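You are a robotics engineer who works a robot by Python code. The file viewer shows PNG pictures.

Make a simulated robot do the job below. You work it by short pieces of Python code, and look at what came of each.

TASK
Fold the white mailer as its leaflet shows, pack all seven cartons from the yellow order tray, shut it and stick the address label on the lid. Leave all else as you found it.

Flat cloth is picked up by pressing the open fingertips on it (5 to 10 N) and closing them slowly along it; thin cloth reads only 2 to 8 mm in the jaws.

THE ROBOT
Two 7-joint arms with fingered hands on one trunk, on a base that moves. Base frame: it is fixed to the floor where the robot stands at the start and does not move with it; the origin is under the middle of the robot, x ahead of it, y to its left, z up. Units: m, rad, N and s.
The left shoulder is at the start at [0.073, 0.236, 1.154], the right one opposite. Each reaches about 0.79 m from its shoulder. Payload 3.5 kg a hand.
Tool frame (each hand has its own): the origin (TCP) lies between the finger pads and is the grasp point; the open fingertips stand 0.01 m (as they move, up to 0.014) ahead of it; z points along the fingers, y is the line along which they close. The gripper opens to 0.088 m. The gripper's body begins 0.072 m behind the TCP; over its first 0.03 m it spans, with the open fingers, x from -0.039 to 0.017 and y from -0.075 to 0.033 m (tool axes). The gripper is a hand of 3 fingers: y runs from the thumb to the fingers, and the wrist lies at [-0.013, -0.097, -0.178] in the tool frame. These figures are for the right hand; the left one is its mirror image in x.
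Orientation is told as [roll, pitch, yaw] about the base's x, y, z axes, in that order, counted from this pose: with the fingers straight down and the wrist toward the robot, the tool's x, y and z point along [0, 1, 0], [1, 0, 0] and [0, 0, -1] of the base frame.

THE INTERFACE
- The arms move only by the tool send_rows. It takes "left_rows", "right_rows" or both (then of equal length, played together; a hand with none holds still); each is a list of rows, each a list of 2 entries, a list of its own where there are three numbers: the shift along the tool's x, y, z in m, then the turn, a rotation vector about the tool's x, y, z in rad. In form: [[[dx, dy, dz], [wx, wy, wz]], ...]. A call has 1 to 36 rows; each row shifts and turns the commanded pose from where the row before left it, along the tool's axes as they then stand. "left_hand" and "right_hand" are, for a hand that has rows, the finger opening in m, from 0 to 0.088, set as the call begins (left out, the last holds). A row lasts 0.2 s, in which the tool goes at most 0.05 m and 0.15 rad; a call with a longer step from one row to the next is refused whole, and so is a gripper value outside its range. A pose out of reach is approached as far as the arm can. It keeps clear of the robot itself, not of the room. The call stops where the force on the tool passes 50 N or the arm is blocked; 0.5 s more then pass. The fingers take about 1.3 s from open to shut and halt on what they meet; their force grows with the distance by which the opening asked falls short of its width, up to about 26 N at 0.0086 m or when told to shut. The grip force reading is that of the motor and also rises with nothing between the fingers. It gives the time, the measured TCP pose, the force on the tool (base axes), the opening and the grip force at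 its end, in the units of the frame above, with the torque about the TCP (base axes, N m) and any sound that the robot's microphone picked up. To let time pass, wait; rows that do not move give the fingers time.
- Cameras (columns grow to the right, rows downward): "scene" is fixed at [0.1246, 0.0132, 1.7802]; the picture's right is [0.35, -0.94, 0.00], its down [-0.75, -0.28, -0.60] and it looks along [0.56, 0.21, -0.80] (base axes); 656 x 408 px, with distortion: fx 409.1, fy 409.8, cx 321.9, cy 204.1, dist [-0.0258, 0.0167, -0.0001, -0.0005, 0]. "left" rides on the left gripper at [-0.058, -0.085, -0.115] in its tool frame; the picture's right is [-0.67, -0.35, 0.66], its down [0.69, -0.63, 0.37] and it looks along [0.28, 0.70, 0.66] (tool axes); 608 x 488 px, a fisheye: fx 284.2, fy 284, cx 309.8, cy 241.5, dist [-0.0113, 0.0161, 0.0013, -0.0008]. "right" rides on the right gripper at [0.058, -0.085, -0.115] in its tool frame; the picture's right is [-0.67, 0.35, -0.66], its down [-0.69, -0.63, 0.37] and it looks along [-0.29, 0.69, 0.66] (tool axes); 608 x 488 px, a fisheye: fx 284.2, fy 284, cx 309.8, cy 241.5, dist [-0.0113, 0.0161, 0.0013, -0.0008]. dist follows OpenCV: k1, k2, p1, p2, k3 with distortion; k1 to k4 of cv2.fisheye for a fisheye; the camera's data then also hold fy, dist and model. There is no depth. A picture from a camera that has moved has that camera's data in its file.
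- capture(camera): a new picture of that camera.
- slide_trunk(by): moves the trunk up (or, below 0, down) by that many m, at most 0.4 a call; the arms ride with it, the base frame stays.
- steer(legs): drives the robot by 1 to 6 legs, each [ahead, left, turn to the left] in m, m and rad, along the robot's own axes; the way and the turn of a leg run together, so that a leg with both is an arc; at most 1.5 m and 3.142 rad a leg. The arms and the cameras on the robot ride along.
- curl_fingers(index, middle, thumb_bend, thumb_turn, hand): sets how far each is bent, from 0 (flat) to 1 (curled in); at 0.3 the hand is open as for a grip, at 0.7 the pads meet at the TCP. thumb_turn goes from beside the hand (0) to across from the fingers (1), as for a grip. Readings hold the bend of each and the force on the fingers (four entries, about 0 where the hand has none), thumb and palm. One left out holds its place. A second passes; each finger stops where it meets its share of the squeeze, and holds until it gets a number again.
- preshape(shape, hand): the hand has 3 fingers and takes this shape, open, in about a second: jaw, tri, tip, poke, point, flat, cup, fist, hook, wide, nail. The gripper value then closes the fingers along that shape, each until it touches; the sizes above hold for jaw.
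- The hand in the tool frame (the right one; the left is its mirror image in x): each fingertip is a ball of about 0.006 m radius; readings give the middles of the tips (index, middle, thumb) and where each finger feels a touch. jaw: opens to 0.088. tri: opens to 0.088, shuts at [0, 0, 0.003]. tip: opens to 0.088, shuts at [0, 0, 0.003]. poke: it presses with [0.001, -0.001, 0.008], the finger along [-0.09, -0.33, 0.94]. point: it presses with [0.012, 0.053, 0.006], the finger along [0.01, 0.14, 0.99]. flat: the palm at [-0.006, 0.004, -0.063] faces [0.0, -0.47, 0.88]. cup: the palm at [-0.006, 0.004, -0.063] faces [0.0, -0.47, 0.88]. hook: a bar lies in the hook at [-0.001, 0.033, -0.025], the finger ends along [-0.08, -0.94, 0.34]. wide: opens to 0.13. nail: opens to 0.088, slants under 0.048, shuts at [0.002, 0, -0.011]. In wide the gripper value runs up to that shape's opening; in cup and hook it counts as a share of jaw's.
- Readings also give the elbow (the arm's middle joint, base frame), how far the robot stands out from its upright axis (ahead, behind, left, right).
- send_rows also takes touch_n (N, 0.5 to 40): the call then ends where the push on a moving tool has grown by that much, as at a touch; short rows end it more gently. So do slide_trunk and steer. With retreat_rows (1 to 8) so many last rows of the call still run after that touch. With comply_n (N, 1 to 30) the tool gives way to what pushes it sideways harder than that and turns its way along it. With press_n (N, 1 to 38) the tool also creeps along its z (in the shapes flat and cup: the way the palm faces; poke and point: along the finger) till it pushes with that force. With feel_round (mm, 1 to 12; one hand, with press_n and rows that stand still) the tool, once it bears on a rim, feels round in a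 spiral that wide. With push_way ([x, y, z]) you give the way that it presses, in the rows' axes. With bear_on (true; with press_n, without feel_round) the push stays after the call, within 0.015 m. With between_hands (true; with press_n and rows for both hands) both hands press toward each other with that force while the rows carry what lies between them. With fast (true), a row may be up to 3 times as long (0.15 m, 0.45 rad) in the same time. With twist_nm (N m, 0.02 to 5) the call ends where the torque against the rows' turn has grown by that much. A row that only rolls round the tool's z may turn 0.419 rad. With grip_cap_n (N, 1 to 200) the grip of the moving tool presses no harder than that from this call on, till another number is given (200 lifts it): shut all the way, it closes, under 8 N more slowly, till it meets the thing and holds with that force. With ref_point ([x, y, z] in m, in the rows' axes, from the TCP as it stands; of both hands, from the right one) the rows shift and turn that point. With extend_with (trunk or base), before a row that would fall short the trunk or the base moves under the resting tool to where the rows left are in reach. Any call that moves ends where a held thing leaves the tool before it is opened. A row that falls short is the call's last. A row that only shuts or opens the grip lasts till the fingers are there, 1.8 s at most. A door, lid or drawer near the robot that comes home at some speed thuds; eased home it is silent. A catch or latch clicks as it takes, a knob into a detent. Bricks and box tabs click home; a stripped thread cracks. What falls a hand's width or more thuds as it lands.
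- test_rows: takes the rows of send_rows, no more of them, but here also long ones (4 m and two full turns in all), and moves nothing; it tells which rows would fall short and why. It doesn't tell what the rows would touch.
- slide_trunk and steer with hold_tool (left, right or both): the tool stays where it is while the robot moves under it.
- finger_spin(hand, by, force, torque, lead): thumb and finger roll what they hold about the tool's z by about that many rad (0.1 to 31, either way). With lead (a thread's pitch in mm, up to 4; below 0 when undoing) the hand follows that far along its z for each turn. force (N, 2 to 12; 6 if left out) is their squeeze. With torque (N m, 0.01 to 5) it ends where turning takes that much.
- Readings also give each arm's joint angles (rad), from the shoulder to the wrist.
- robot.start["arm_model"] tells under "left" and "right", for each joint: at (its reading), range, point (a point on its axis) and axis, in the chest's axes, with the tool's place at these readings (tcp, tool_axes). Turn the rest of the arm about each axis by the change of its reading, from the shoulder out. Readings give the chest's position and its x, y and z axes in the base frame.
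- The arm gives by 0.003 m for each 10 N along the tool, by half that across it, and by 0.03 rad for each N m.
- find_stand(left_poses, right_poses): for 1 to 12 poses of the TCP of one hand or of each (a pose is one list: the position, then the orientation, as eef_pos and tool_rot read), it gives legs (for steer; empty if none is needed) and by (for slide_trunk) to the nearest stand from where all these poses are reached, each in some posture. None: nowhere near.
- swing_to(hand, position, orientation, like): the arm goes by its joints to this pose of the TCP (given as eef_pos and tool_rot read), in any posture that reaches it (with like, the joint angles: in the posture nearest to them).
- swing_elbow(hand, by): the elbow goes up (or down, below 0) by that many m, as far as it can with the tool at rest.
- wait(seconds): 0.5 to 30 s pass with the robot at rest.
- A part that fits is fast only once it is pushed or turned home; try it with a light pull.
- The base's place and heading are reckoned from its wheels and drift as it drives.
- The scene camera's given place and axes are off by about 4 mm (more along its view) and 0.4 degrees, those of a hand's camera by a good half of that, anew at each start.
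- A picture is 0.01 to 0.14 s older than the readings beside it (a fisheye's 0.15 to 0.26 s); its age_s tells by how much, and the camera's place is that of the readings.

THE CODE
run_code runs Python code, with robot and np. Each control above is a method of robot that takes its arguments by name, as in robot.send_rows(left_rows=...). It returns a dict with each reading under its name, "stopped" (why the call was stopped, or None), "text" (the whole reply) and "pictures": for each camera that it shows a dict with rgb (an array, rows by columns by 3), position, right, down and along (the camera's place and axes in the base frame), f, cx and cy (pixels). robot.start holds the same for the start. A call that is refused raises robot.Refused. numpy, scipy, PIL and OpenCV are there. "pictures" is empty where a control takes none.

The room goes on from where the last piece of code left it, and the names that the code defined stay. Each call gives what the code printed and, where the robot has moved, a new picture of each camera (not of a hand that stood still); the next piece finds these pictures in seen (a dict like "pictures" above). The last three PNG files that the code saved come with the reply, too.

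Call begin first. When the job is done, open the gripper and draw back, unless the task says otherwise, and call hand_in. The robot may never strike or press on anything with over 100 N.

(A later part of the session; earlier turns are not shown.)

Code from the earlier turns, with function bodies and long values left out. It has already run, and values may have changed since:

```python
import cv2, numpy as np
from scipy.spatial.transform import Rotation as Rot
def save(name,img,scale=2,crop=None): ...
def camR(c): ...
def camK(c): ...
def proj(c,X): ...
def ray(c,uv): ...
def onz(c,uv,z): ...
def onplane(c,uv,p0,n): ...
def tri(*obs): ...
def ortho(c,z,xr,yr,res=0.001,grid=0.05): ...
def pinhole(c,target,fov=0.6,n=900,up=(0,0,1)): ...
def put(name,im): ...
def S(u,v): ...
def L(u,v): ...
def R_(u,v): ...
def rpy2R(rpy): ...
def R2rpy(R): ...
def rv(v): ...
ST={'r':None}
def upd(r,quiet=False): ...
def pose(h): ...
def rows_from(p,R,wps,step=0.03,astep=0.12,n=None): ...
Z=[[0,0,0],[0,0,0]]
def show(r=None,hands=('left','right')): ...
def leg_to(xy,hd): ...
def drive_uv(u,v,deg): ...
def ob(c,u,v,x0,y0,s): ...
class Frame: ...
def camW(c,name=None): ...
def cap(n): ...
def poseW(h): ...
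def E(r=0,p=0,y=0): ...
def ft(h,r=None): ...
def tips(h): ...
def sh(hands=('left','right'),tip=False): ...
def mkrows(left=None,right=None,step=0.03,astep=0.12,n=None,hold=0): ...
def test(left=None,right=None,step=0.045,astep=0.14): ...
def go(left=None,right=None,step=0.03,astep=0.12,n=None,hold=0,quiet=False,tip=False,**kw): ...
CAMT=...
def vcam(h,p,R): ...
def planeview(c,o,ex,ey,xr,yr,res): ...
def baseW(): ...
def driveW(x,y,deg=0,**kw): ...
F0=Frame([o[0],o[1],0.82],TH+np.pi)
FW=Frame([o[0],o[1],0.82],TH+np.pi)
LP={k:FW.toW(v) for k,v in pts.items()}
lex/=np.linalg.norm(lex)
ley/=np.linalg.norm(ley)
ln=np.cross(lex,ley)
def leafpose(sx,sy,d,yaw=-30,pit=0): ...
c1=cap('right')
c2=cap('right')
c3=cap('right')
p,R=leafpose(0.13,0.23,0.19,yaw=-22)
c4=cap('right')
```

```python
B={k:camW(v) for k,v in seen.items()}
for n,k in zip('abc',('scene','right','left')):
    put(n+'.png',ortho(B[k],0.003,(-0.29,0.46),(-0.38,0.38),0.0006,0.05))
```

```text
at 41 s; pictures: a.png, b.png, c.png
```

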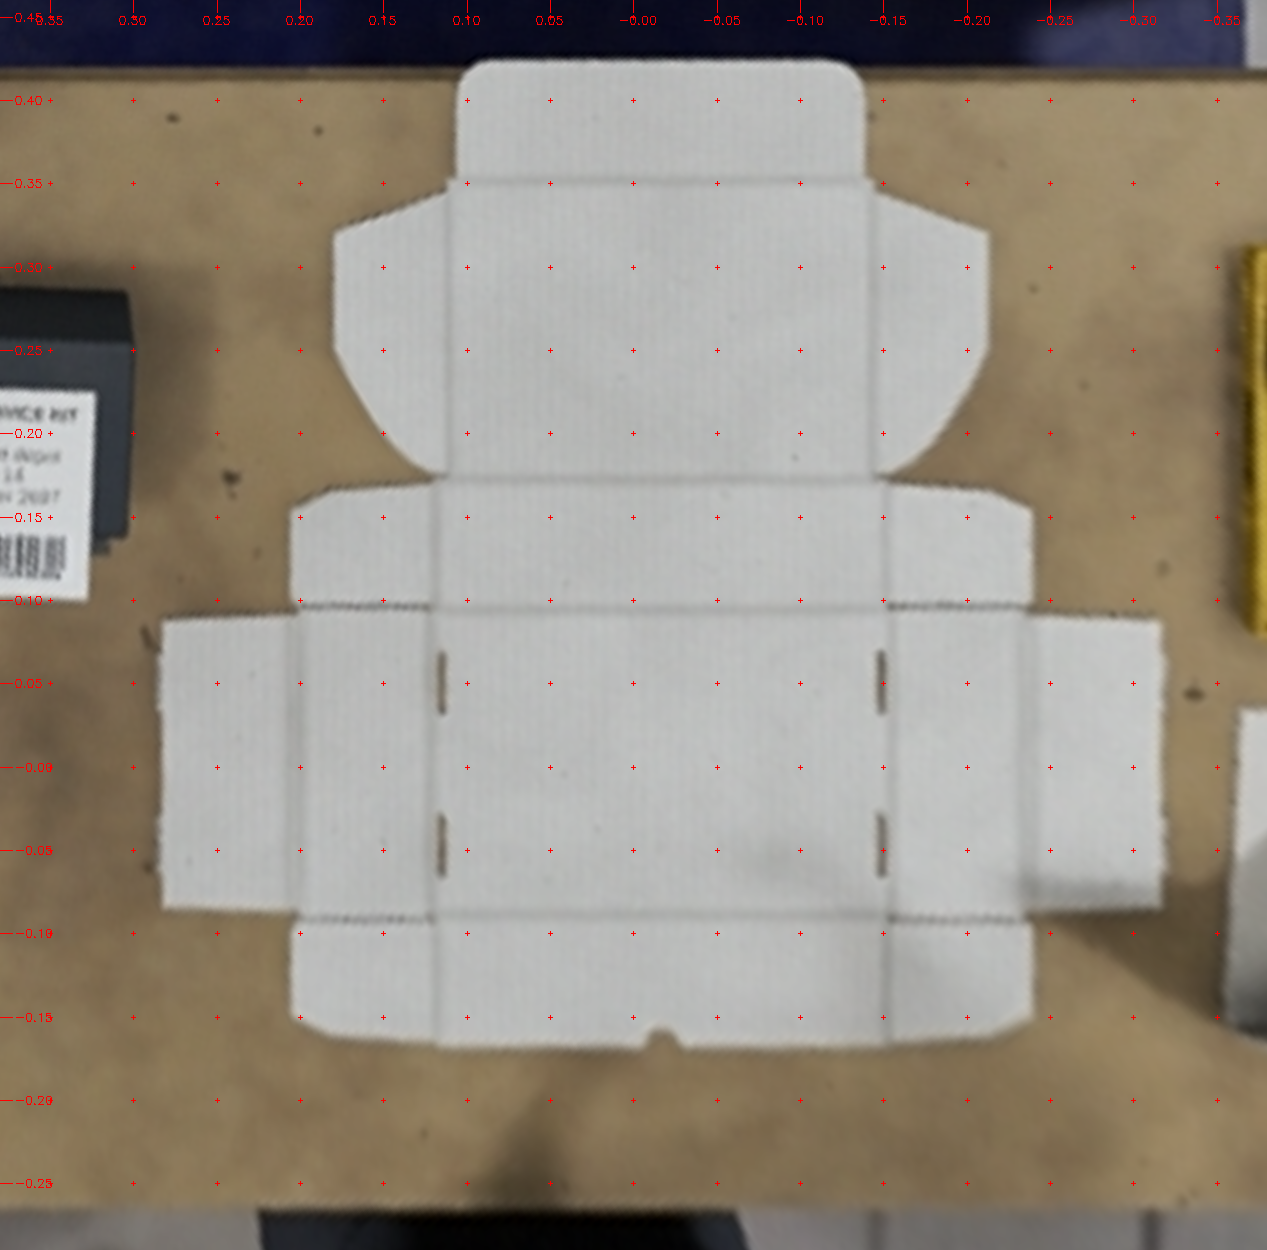

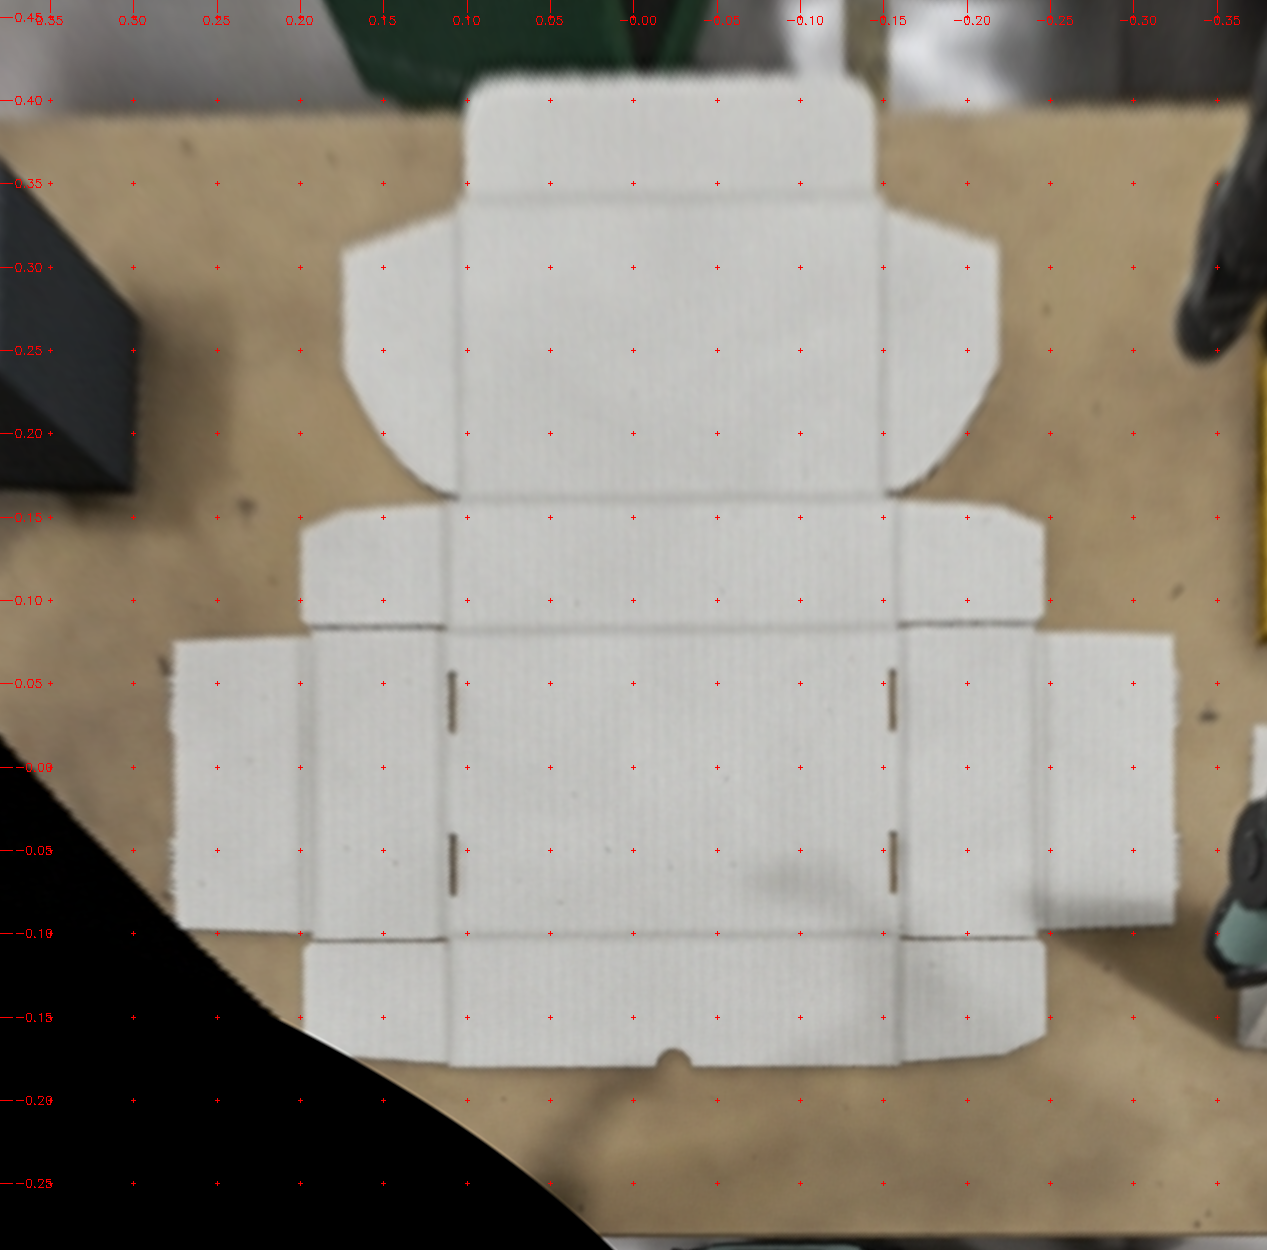

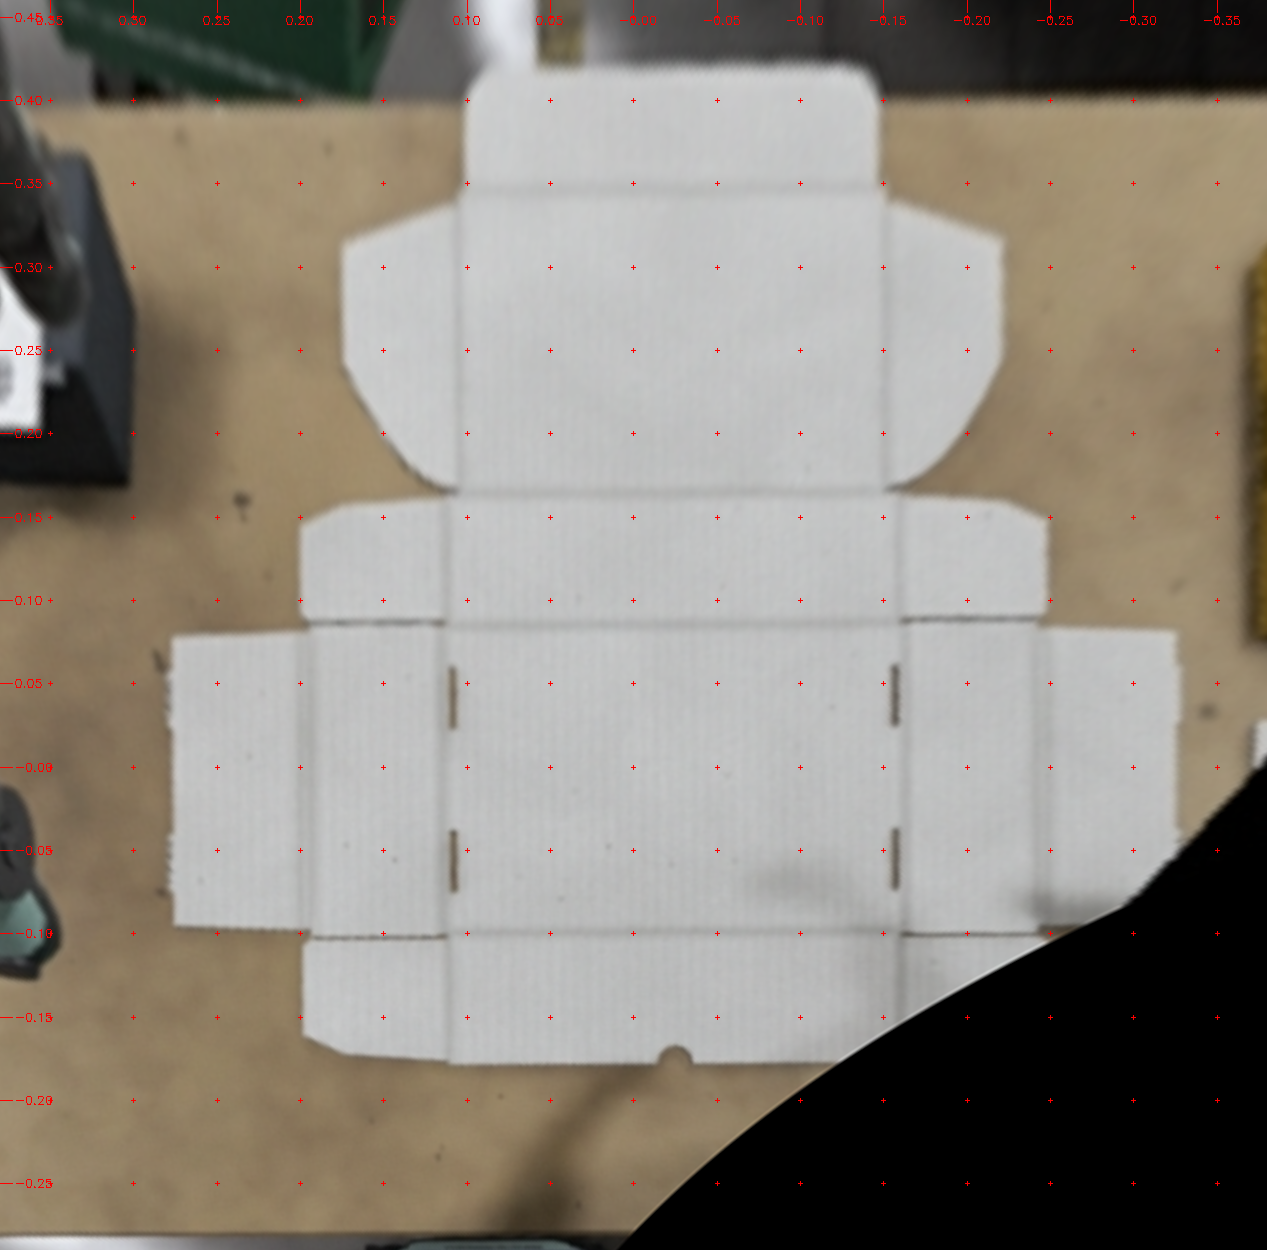

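```python
# re-centre the frames on the blank's floor
FW=Frame(FW.toB([-0.009,-0.0245,0]),FW.th+np.radians(0.25))
F0=Frame(F0.toB([0.002,-0.017,0]),F0.th+np.radians(0.0))
tl=[([-0.02,0.16,0.17],E(0,-15,-65))]; tr=[([0.0,-0.03,0.16],E(0,0,0))]
test(left=tl,right=tr)
c=vcam('left',*tl[0]); print(c['position'],proj(c,[[0,-0.03,0.16],[-0.05,-0.03,0.3]]))
```

```text
every row is in reach
[-0.1198  0.2369  0.2591] [[333.7997 147.5411]
 [262.317   22.8882]]
at 41 s; pictures: scene
```

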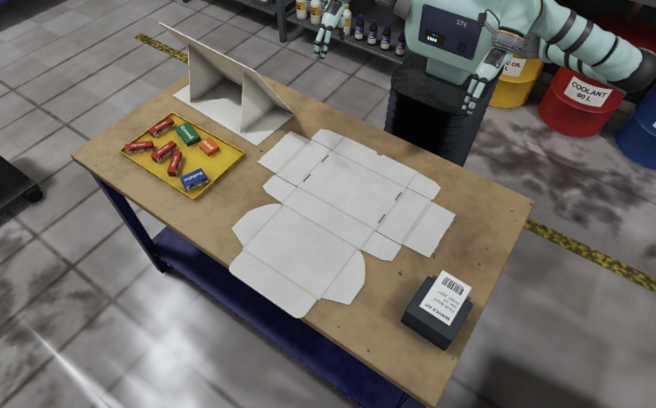

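```python
tl=[([0.0,0.15,0.15],E(0,0,-50))]; tr=[([0.03,-0.02,0.17],E(0,0,35))]
c=vcam('left',*tl[0]); print(c['position'],proj(c,[tr[0][0]]))
test(left=tl,right=tr)
go(left=tl,right=tr,hold=2)
def handview(cam='left',h='right',fov=0.75,n=600):
    c=cap(cam); p,R=poseW(h)
    v=pinhole(c,p+R@np.array([0,0,-0.035]),fov,n)
    im=v['rgb'].copy()
    for t in tips(h): 
        u=proj(v,t); cv2.circle(im,(int(u[0]),int(u[1])),2,(255,0,0),-1)
    return im
ims=[handview()]
for s in ('nail','point','poke'):
    r=upd(robot.preshape(shape=s,hand='right')); print(s,r['right_fingertips'],r['right_bend'],r['right_gripper_width']); ims.append(handview())
put('a.png',np.vstack([np.hstack(ims[:2]),np.hstack(ims[2:])]))
```

```text
[-0.0991  0.1778  0.265 ] [[309.1086  88.2032]]
every row is in reach
left p [-0.0024  0.1483  0.1526] rpy [  0.1   0.1 -49.8] F [ 0.8 -0.   0.1] w 0.0877 g 0.2 ff [0.0, 0.1, 0.0, 0.0, 0.0, 0.1] elb [-0.26  0.41  0.24]
right p [ 0.0293 -0.021   0.1683] rpy [ 0.1  0.1 35. ] F [-0.4  1.1 -0.2] w 0.0881 g 0.0 ff [0.0, 0.1, 0.1, 0.0, 0.0, 0.0] elb [-0.22 -0.31  0.37]
nail [[-0.0003, 0.0486, 0.0024], [-0.008, -0.0034, -0.036], [0.0005, -0.0504, 0.0011]] [0.31, 0.9, 0.3, 0.97] 0.0879
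point [[0.0107, 0.0541, -0.0015], [-0.0077, -0.0067, -0.0429], [0.0166, 0.028, -0.0213]] [0.28, 0.96, 0.96, 0.59] 0.0
poke [[0.0009, 0.0043, 0.0039], [-0.0079, -0.0025, -0.0361], [0.0089, 0.0011, -0.0337]] [0.69, 0.9, 1.0, 0.94] 0.0
at 49 s; pictures: scene, right, left, a.png
```

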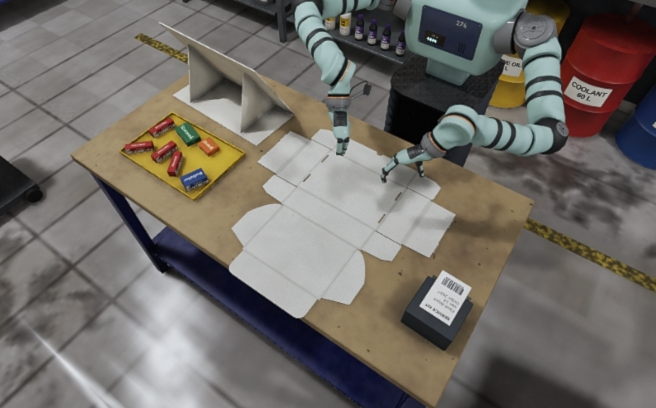

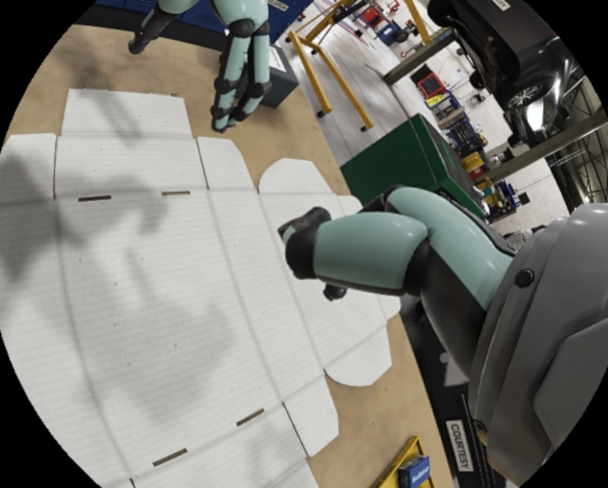

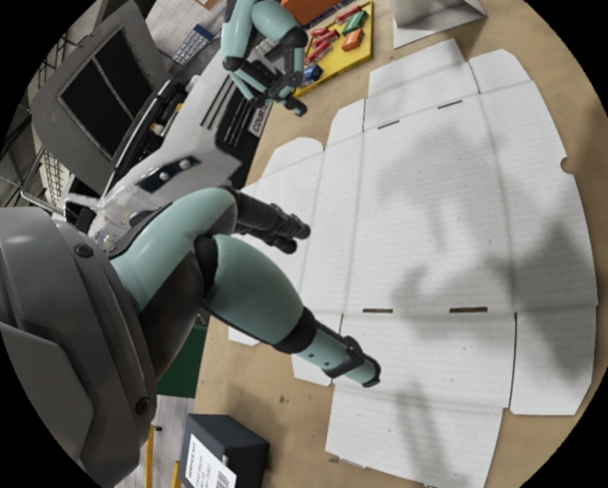

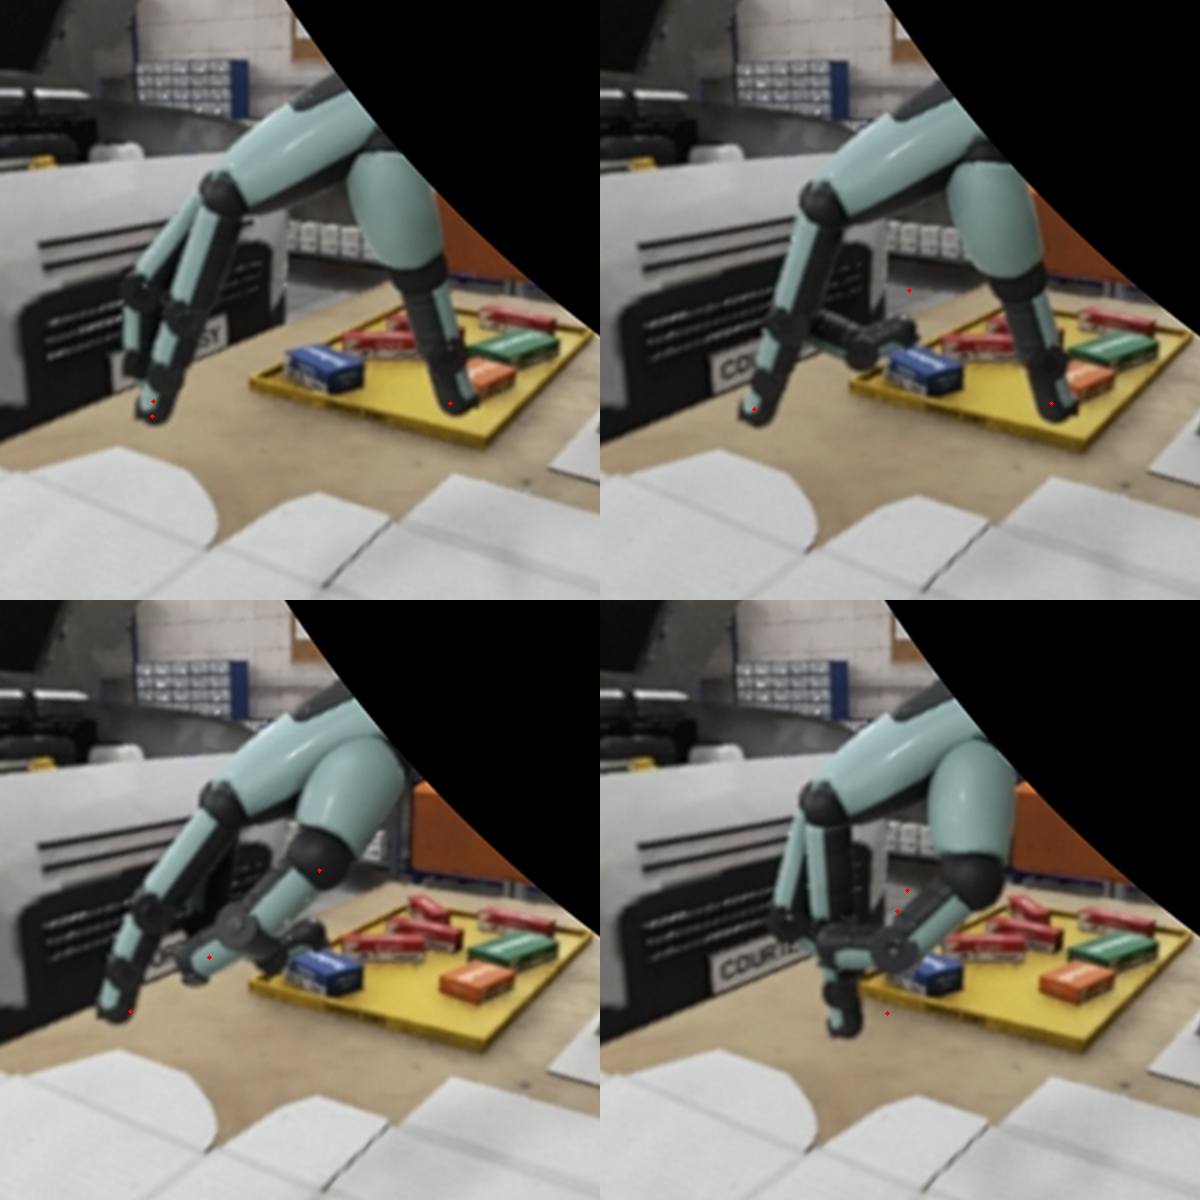

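```python
r=upd(robot.preshape(shape='nail',hand='right'))
def handview(cam='left',h='right',fov=0.75,n=600,off=(0,0,-0.035),dots=True):
    c=cap(cam); p,R=poseW(h)
    v=pinhole(c,p+R@np.array(off),fov,n)
    im=v['rgb'].copy()
    if dots:
      for t in tips(h): 
        u=proj(v,t); cv2.circle(im,(int(u[0]),int(u[1])),2,(255,0,0),-1)
    return im
go(left=[([0.03,0.115,0.11],E(0,-10,-55))],hold=2)
ims=[]
for w in (0.048,0.035,0.02,0.0):
    r=upd(robot.send_rows(right_rows=[Z]*8,right_hand=w)); print(w,r['right_fingertips'],r['right_bend'],r['right_gripper_width']); ims.append(handview(fov=0.55,off=(0,0,-0.025)))
put('a.png',np.vstack([np.hstack(ims[:2]),np.hstack(ims[2:])]))
```

```text
left p [0.0314 0.1145 0.1092] rpy [ -0.2 -10.3 -55.3] F [ 0.4 -0.5 -0.1] w 0.0877 g 0.0 ff [0.0, 0.0, 0.0, 0.0, 0.0, 0.0] elb [-0.27  0.38  0.19]
0.048 [[0.0008, 0.0297, -0.0097], [-0.0078, -0.0029, -0.039], [0.0004, -0.0305, -0.0115]] [0.54, 0.93, 0.38, 1.0] 0.0487
0.035 [[0.0007, 0.0241, -0.0097], [-0.009, -0.0037, -0.0401], [-0.0005, -0.0245, -0.0112]] [0.63, 0.93, 0.42, 1.0] 0.0348
0.02 [[0.0022, 0.0156, -0.0108], [-0.0074, -0.0038, -0.0402], [0.0013, -0.0172, -0.0117]] [0.71, 0.93, 0.5, 1.0] 0.0203
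0.0 [[0.0042, 0.002, -0.011], [-0.0071, -0.0015, -0.0489], [0.0007, -0.005, -0.0123]] [0.77, 1.0, 0.55, 1.0] 0.0004
at 62 s; pictures: scene, left, a.png
```

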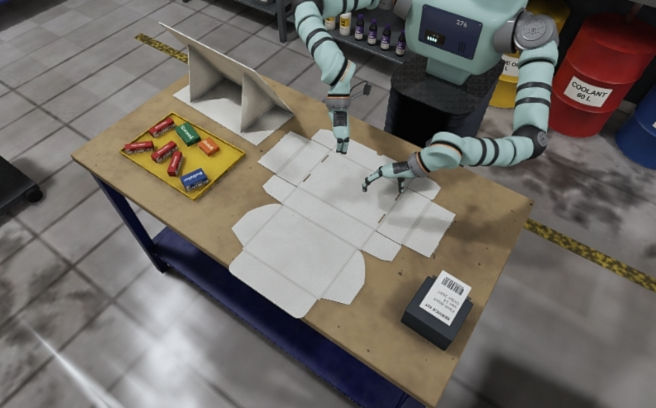

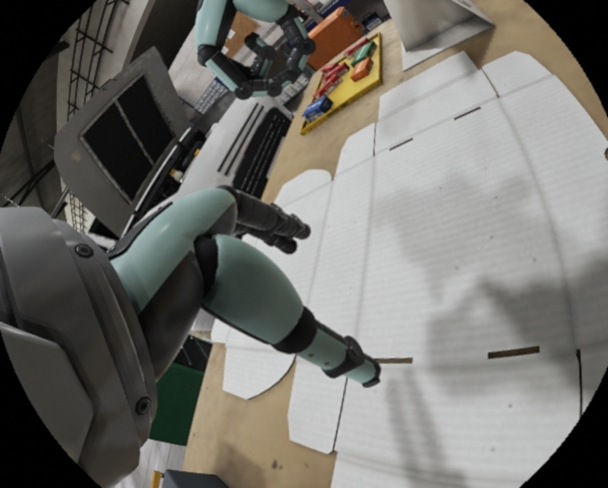

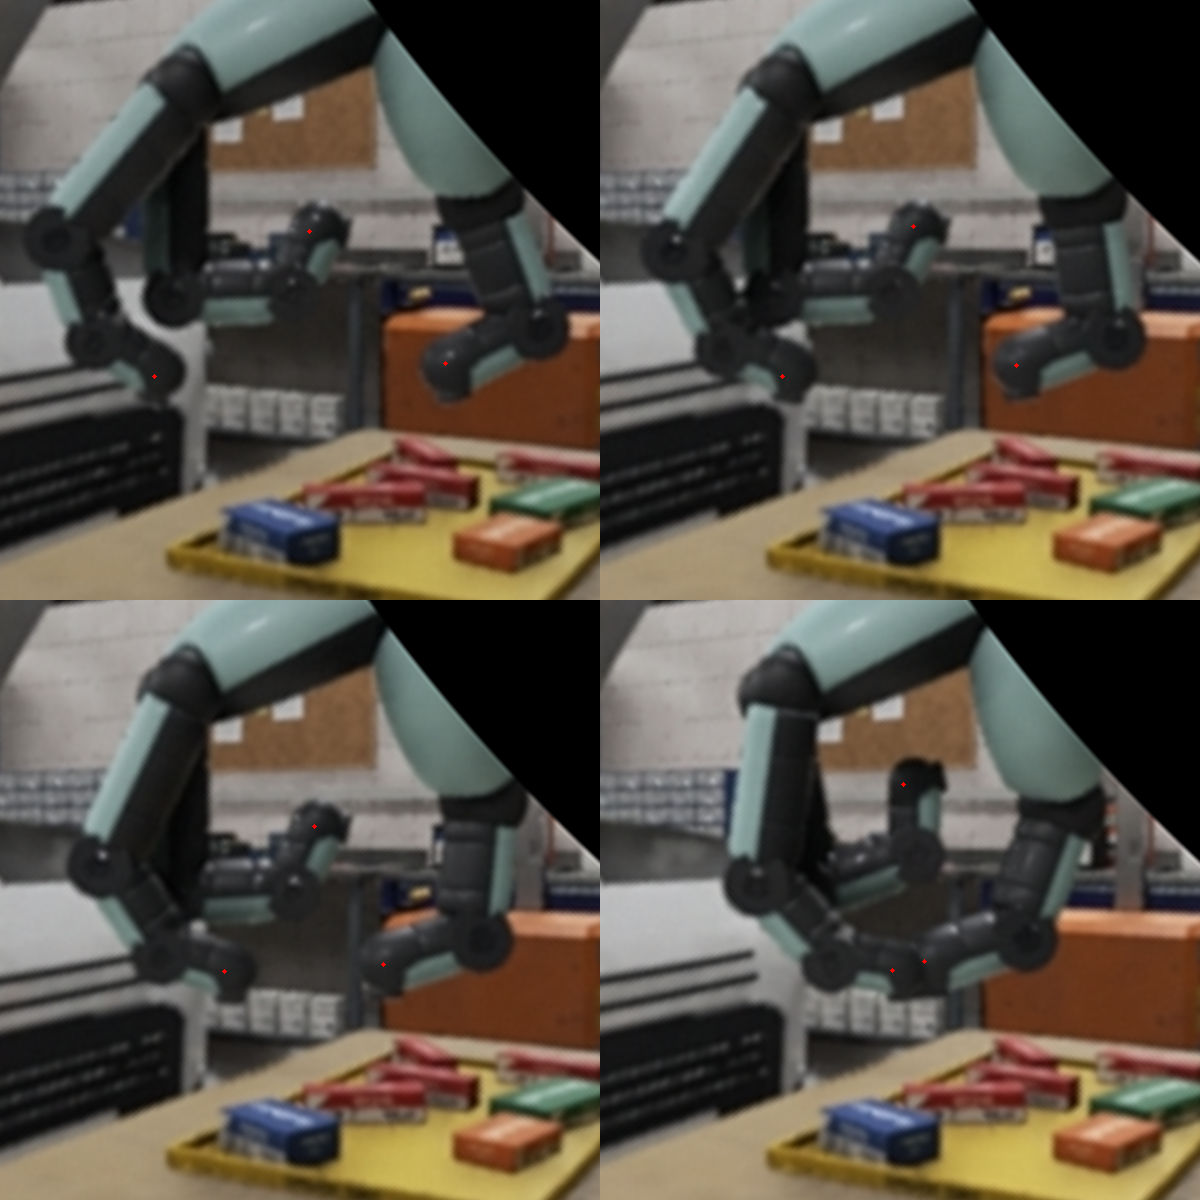

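```python
r=upd(robot.send_rows(right_rows=[Z]*8,right_hand=0.046)); print(r['right_fingertips'],r['right_bend'])
ims=[handview(fov=0.7,off=(0,0,-0.03))]
r=upd(robot.curl_fingers(index=0.0,hand='right')); print(r['right_fingertips'],r['right_bend'],r['right_shape']); r=upd(robot.wait(seconds=0.5))
ims.append(handview(fov=0.7,off=(0,0,-0.03)))
r=upd(robot.curl_fingers(middle=0.0,hand='right')); print(r['right_fingertips'],r['right_bend']); r=upd(robot.wait(seconds=0.5))
ims.append(handview(fov=0.7,off=(0,0,-0.03)))
ims.append(handview(fov=0.22,off=(0,-0.035,-0.012)))
put('a.png',np.vstack([np.hstack(ims[:2]),np.hstack(ims[2:])]))
print(r['right_fingertips'],r['right_bend'])
```

```text
[[0.0005, 0.0285, -0.012], [-0.0067, -0.0025, -0.0398], [-0.0004, -0.0293, -0.0107]] [0.56, 0.93, 0.38, 1.0]
[[0.0076, 0.0611, -0.0095], [-0.0067, -0.0025, -0.0398], [-0.0004, -0.0293, -0.0107]] [0.23, 0.93, 0.38, 1.0] fingers
[[0.0102, 0.0813, -0.0209], [-0.008, 0.0203, -0.0089], [-0.0004, -0.0293, -0.0107]] [0.0, 0.66, 0.38, 1.0]
[[0.0102, 0.0813, -0.0209], [-0.0093, 0.0451, -0.0039], [-0.0004, -0.0293, -0.0107]] [0.0, 0.37, 0.38, 1.0]
at 68 s; pictures: scene, right, a.png
```

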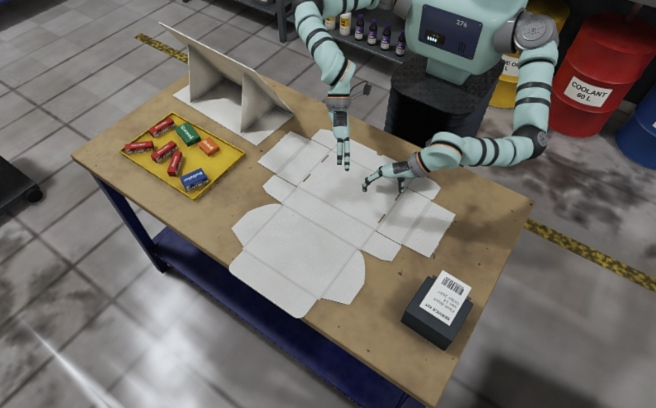

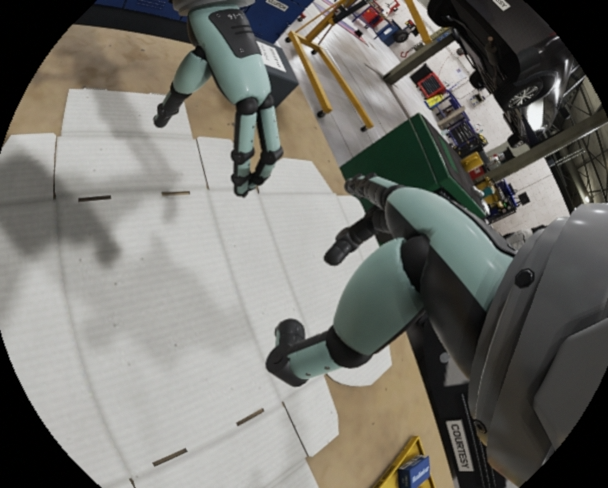

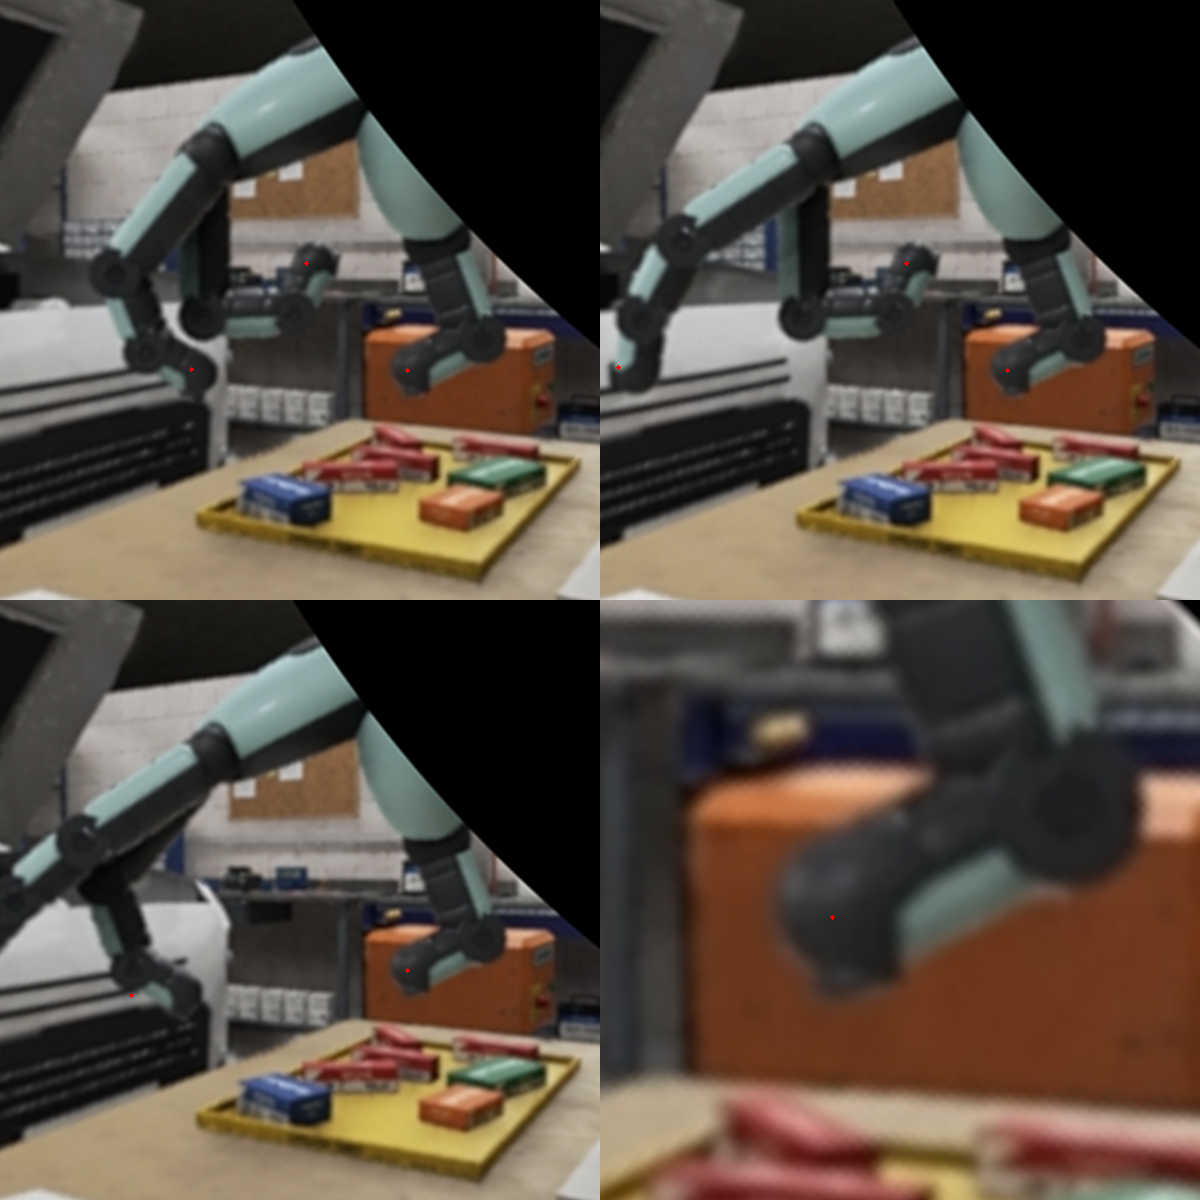

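```python
r=upd(robot.wait(seconds=1.5)); print(r['right_fingertips'],r['right_bend'])
def tipT(h,i): return np.array(ST['r'][h+'_fingertips'][i])
def at(h,i,P,R): return (np.array(P,float)-R@tipT(h,i),R)
go(left=[([0.0,0.18,0.15],E(0,0,-20))],right=[at('right',2,[-0.20,-0.06,0.10],E(0,0,0)),at('right',2,[-0.20,-0.06,0.02],E(0,0,0))],hold=2,tip=True)
r=go(right=[at('right',2,[-0.20,-0.06,0.0],E())],step=0.001,touch_n=2.0,tip=True)
r=upd(robot.wait(seconds=0.5)); sh(['right'],True); print(r['text'])
```

```text
[[0.0102, 0.0813, -0.0209], [-0.009, 0.0805, -0.0102], [-0.0004, -0.0293, -0.0107]] [0.0, 0.08, 0.38, 1.0]
left p [-0.0007  0.1808  0.1501] rpy [  0.1  -0.1 -20.1] F [-0.7  0.2  0.3] w 0.0877 g 0.0 ff [0.1, 0.0, 0.0, 0.1, 0.0, 0.0] elb [-0.27  0.42  0.23]
   tips [[0.0444, 0.1595, 0.1477], [0.0492, 0.1717, 0.1471], [-0.0481, 0.1988, 0.149]]
right p [-0.1702 -0.0602  0.0115] rpy [ 0.1 -0.1  0. ] F [-0.1  0.7 -0.3] w 0.0965 g 0.1 ff [0.1, 0.0, 0.0, 0.0, 0.1, 0.0] elb [-0.23 -0.19  0.45]
   tips [[-0.0889, -0.05, 0.0325], [-0.0823, -0.0688, 0.0273], [-0.1995, -0.0606, 0.0222]]
right p [-0.1666 -0.064  -0.0037] rpy [-1.2 -0.1 -0.4] F [ 0.3 -0.4  1.2] w 0.0963 g 0.3 ff [0.0, 0.0, 0.0, 0.0, 0.5, 0.0] elb [-0.23 -0.16  0.44]
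   tips [[-0.0853, -0.054, 0.0171], [-0.0788, -0.073, 0.0124], [-0.1959, -0.064, 0.0069]]
   > right_touch: [-, -, [-0.0033, -0.026, -0.0034]]
   > right hand out of reach, approached as far as the arm can: row 20 (row 20: joint 5 at its end (1 is at the shoulder); short by 0.003 m and 0.0 rad)
right p [-0.1666 -0.0639 -0.0038] rpy [-1.2 -0.1 -0.4] F [-0.6 -0.   0.7] w 0.0963 g 0.1 ff [0.1, 0.0, 0.0, 0.0, 1.1, 0.1] elb [-0.23 -0.16  0.44]
   tips [[-0.0853, -0.0539, 0.017], [-0.0788, -0.0729, 0.0123], [-0.196, -0.0639, 0.0068]]
   > right_touch: [-, -, [-0.0029, -0.0263, -0.0034]]
time_s: 78.4
left_eef_pos: [0.8512, 0.0348, 0.9697]
left_tool_rot: [0.002, -0.001, 2.545]
left_ft_force: [0.1, -0.8, 0.3]
left_mean force: [0.18, 0.42, -0.42]
left_torque: [0.02, 0.03, 0.02]
left_gripper_width: 0.0877
left_grasp_force: 0.0
left_shape: jaw
left_bend: [0.3, 0.3, 0.3, 0.97]
left_finger forces: [0.0, 0.0, 0.1, 0.0, 0.0, 0.0]
left_fingertips: [[-0.0045, 0.0497, 0.0024], [0.0086, 0.05, 0.0031], [0.0006, -0.0507, 0.0011]]
left_joint angles: [1.072, 0.806, -0.621, 1.728, 1.396, -1.66, 1.035]
left_elbow: [1.059, -0.2679, 1.0539]
right_eef_pos: [1.0717, 0.2319, 0.8162]
right_tool_rot: [-0.021, -0.002, 2.889]
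right_ft_force: [0.6, -0.1, 0.7]
right_mean force: [0.14, 0.45, 0.46]
right_torque: [0.01, -0.04, -0.01]
right_gripper_width: 0.0963
right_grasp_force: 0.1
right_shape: fingers
right_bend: [0.0, 0.0, 0.38, 1.0]
right_finger forces: [0.1, 0.0, 0.0, 0.0, 1.1, 0.1]
right_fingertips: [[0.0102, 0.0813, -0.0209], [-0.0086, 0.0879, -0.0157], [-0.0004, -0.0293, -0.0107]]
right_touch: [-, -, [-0.0029, -0.0263, -0.0034]]
right_joint angles: [2.117, 0.36, -2.466, 2.152, -2.868, 1.094, -0.679]
right_elbow: [1.1562, 0.3121, 1.2639]
trunk travel left (down, up): [-0.225, 0.23]
robot x, y, heading: [1.4575, 0.0408, 2.9]
stands out: [0.649, 0.252, 0.473, 0.3]
chest position: [1.4393, 0.0463, 1.1517]
chest axes: [[-0.961, 0.2384, -0.1398], [-0.2407, -0.9706, -0.0007], [-0.1359, 0.0329, 0.9902]]
at 78 s; pictures: scene, right, left
```

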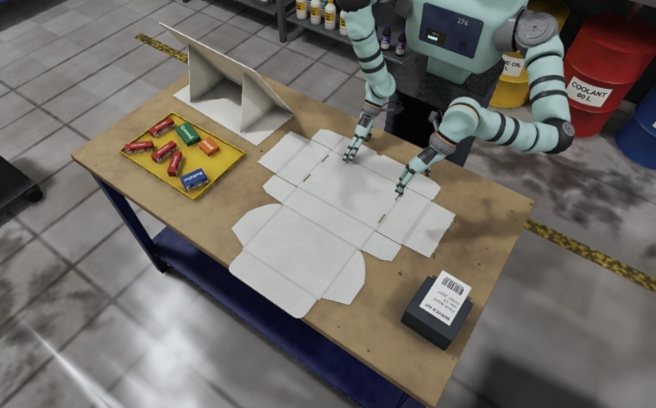

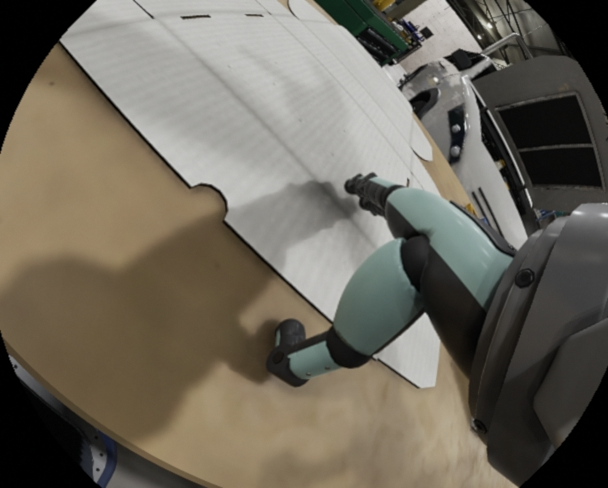

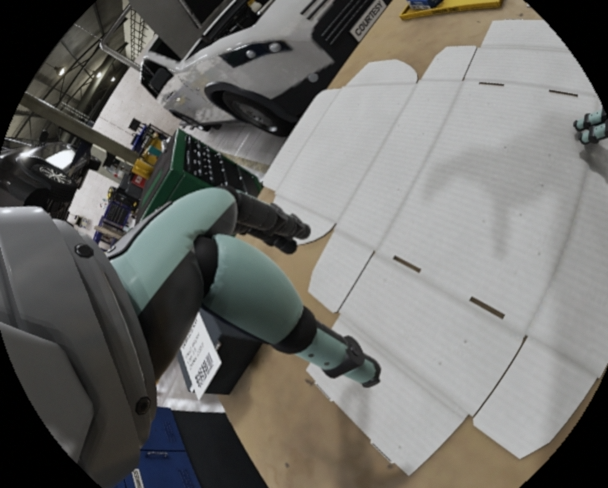

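```python
p,R=poseW('right'); go(right=[(p+[0,0,0.10],E())])
lib4=r'''
from scipy.optimize import least_squares
AM=robot.start['arm_model']
def fk_chest(h,q):
    m=AM[h]; R=np.eye(3); t=np.zeros(3); P=[];Ax=[]
    for i in range(7):
        a=np.array(m['axis'][i]); a/=np.linalg.norm(a); p=np.array(m['point'][i])
        P.append(R@p+t); Ax.append(R@a)
        K=np.array([[0,-a[2],a[1]],[a[2],0,-a[0]],[-a[1],a[0],0]]); d=q[i]-m['at'][i]
        Ri=np.eye(3)+np.sin(d)*K+(1-np.cos(d))*K@K
        t=R@(p-Ri@p)+t; R=R@Ri
    return R@np.array(m['tcp'])+t, R@np.array(m['tool_axes']).T, np.array(P), np.array(Ax)
def chestW():
    r=ST['r']; return FW.toW(r['chest position']), FW.R.T@np.array(r['chest axes']).T
def fk(h,q,ch=None):
    c,C=ch or chestW(); p,R,P,Ax=fk_chest(h,q); return c+C@p,C@R,c+P@C.T
def qnow(h): return np.array(ST['r'][h+'_joint angles'])
def ik(h,p,R,q0,ch=None,it=80,k=0.3):
    c,C=ch or chestW(); pt=C.T@(np.array(p)-c); Rt=C.T@R
    rg=np.array(AM[h]['range']); q=np.array(q0,float).copy(); mid=rg.mean(1); hw=(rg[:,1]-rg[:,0])/2
    for i in range(it):
        pp,RR,P,Ax=fk_chest(h,q)
        e=np.r_[pt-pp,0.2*Rot.from_matrix(Rt@RR.T).as_rotvec()]
        J=np.vstack([np.cross(Ax,pp-P).T,0.2*Ax.T])
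        Ji=J.T@np.linalg.inv(J@J.T+1e-4*np.eye(6))
        u=(q-mid)/hw; g=-k*u**5*(i<it-10)
        dq=Ji@e+(np.eye(7)-Ji@J)@g
        s=np.abs(dq).max()
        if s>0.3: dq*=0.3/s
        q=np.clip(q+dq,rg[:,0],rg[:,1])
    err=np.linalg.norm(e); mg=np.minimum(q-rg[:,0],rg[:,1]-q)
    return q,err,mg.min()
def iks(h,p,R,ch=None,n=12,seed=0):
    rg=np.array(AM[h]['range']); rs=np.random.RandomState(seed); out=[]
    for i in range(n):
        q0=qnow(h) if i==0 else rg[:,0]+(rg[:,1]-rg[:,0])*(0.15+0.7*rs.rand(7))
        q,e,m=ik(h,p,R,q0,ch)
        if e<0.002 and all(np.abs(q-o[0]).max()>0.4 for o in out): out.append((q,m,fk(h,q,ch)[2][3]))
    return sorted(out,key=lambda o:-o[1])
def piks(*a,**k):
    for q,m,el in iks(*a,**k): print('  ',q.round(2),'margin %.2f'%m,'elbow',el.round(2))
'''
open('lib4.py','w').write(lib4); exec(lib4)
for h in ('left','right'):
    p,R,P=fk(h,qnow(h)); print(h,qnow(h),p,poseW(h)[0],np.degrees(R2rpy(R))); print(P)
print(chestW())
import time; t=time.time()
piks('right',[-0.17,-0.06,0.0],E()); print(time.time()-t)
piks('right',[-0.0,-0.1,0.0],E())
piks('right',[-0.0,-0.1,0.0],E(0,0,90))
piks('right',[0.25,-0.15,0.0],E(0,0,90))
```

```text
right p [-0.1662 -0.066   0.0958] rpy [-0.1  0.1 -0.6] F [ 0.   0.  -0.2] w 0.0963 g 0.0 ff [0.0, 0.0, 0.1, 0.0, 0.1, 0.0] elb [-0.26 -0.22  0.52]
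left [ 1.079  0.812 -0.618  1.733  1.407 -1.67   1.042] [-0.0049  0.18    0.1541] [-0.0007  0.1802  0.15  ] [  0.1745  -0.1405 -19.9483]
[[-0.5334  0.1993  0.3249]
 [-0.5147  0.2636  0.3323]
 [-0.4492  0.317   0.3004]
 [-0.2766  0.4227  0.2349]
 [-0.2013  0.3687  0.26  ]
 [-0.0922  0.2247  0.3317]
 [-0.061   0.2135  0.2879]]
right [ 2.34   0.639 -2.344  2.321 -2.621  1.044 -0.949] [-0.17   -0.0673  0.0997] [-0.1662 -0.066   0.0958] [-0.0578 -0.0227 -0.5607]
[[-0.5327 -0.1468  0.3249]
 [-0.5139 -0.2041  0.3549]
 [-0.4441 -0.2151  0.4111]
 [-0.2645 -0.2251  0.5249]
 [-0.2465 -0.1728  0.4465]
 [-0.267  -0.0788  0.2776]
 [-0.2339 -0.0792  0.2336]]
(array([-0.5692,  0.0263,  0.3293]), array([[ 0.9897, -0.0019,  0.1434],
       [ 0.0019,  1.    ,  0.0005],
       [-0.1433, -0.0002,  0.9897]]))
   [ 0.3   0.13 -0.51  2.15  0.51 -2.07  1.27] margin 0.36 elbow [-0.46 -0.23  0.03]
   [ 0.67  0.59 -0.91  2.17  0.89 -2.08  1.9 ] margin 0.34 elbow [-0.35 -0.34  0.11]
   [ 0.14 -0.23 -0.33  2.14  2.13  1.89  2.71] margin 0.17 elbow [-0.51 -0.13  0.03]
0.9949944019317627
   [ 1.14  0.74 -1.16  1.58  0.99 -1.36  1.59] margin 0.94 elbow [-0.26 -0.34  0.22]
   [ 0.85  0.52 -0.68  1.56  0.84 -1.59  1.32] margin 0.92 elbow [-0.3  -0.31  0.14]
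   [ 1.67  0.75 -1.94  1.58 -2.57  0.93 -1.69] margin 0.29 elbow [-0.22 -0.3   0.35]
   [ 0.69 -0.29  0.25  1.55  2.32  1.61  2.62] margin 0.11 elbow [-0.37 -0.11  0.09]
   [ 1.38  0.7  -1.45  0.96 -1.19  1.14  1.48] margin 0.92 elbow [-0.23 -0.31  0.27]
   [ 1.03  0.43 -0.44  0.94  1.84 -1.72 -0.71] margin 0.84 elbow [-0.26 -0.28  0.18]
   [ 1.46 -0.23  1.64  0.96  1.76  2.12  0.38] margin 0.17 elbow [-0.25 -0.1   0.23]
   [ 1.43 -0.23  1.58  0.96  0.13 -2.14 -1.28] margin 0.17 elbow [-0.25 -0.1   0.23]
   [ 1.76  0.54 -2.44  0.95 -2.58 -0.99 -1.63] margin 0.12 elbow [-0.21 -0.25  0.35]
at 80 s; pictures: scene, right
```

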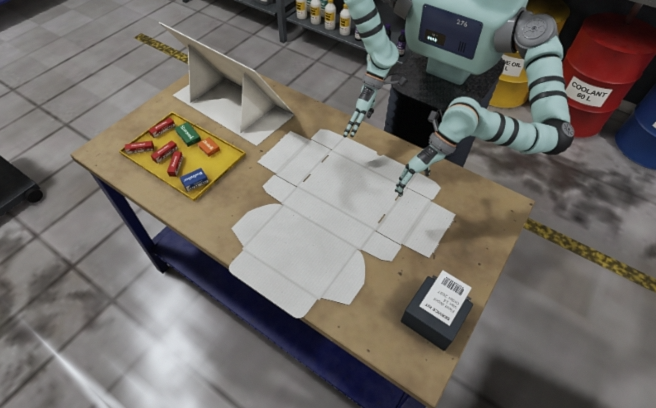

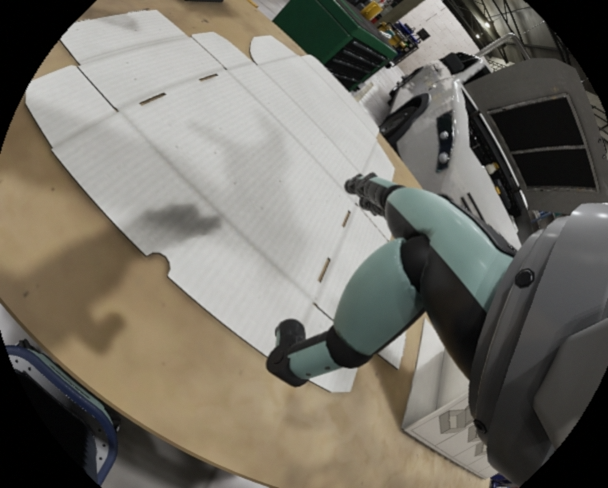

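```python
go(left=[([-0.08,0.28,0.25],E(0,0,0))],right=[([-0.08,-0.10,0.25],E())])
r=upd(robot.slide_trunk(by=0.10)); sh(); print(chestW(), r['trunk travel left (down, up)'])
p,R=poseW('right'); piks('right',p,R); print(qnow('right'),qnow('left'))
```

```text
left p [-0.0806  0.2795  0.2486] rpy [-0.2  0.2  0.4] F [0.3 0.1 0.1] w 0.0877 g 0.2 ff [0.1, 0.1, 0.0, 0.0, 0.1, 0.0] elb [-0.34  0.51  0.32]
right p [-0.0812 -0.0994  0.2496] rpy [ 0.1 -0.1 -0. ] F [ 0.1  1.3 -0.1] w 0.0963 g 0.1 ff [0.0, 0.0, 0.0, 0.0, 0.1, 0.1] elb [-0.33 -0.32  0.56]
left p [-0.079   0.2799  0.3487] rpy [0.1 0.1 0.4] F [-0.6 -0.1 -0.4] w 0.0877 g 0.0 ff [0.1, 0.0, 0.0, 0.0, 0.0, 0.1] elb [-0.37  0.51  0.47]
right p [-0.0797 -0.0995  0.3481] rpy [ 0.3 -0.4  0.5] F [ 0.1 -0.3 -0.1] w 0.0963 g 0.1 ff [0.0, 0.0, 0.0, 0.0, 0.0, 0.0] elb [-0.33 -0.34  0.62]
(array([-0.5964,  0.0261,  0.4282]), array([[ 0.9988, -0.0018,  0.0498],
       [ 0.0018,  1.    ,  0.0007],
       [-0.0498, -0.0006,  0.9988]])) [-0.325, 0.13]
   [ 1.63  1.04 -1.24  1.93  1.68 -1.66  1.79] margin 0.58 elbow [-0.3  -0.38  0.51]
   [ 2.05  1.06 -1.79  1.93 -2.14  1.24 -2.08] margin 0.58 elbow [-0.32 -0.35  0.6 ]
[ 2.162  1.045 -1.93   1.95  -2.07   1.136 -2.021] [ 1.272  1.307 -0.88   1.972  1.705 -1.663  1.47 ]
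at 84 s; pictures: scene, right, left
```

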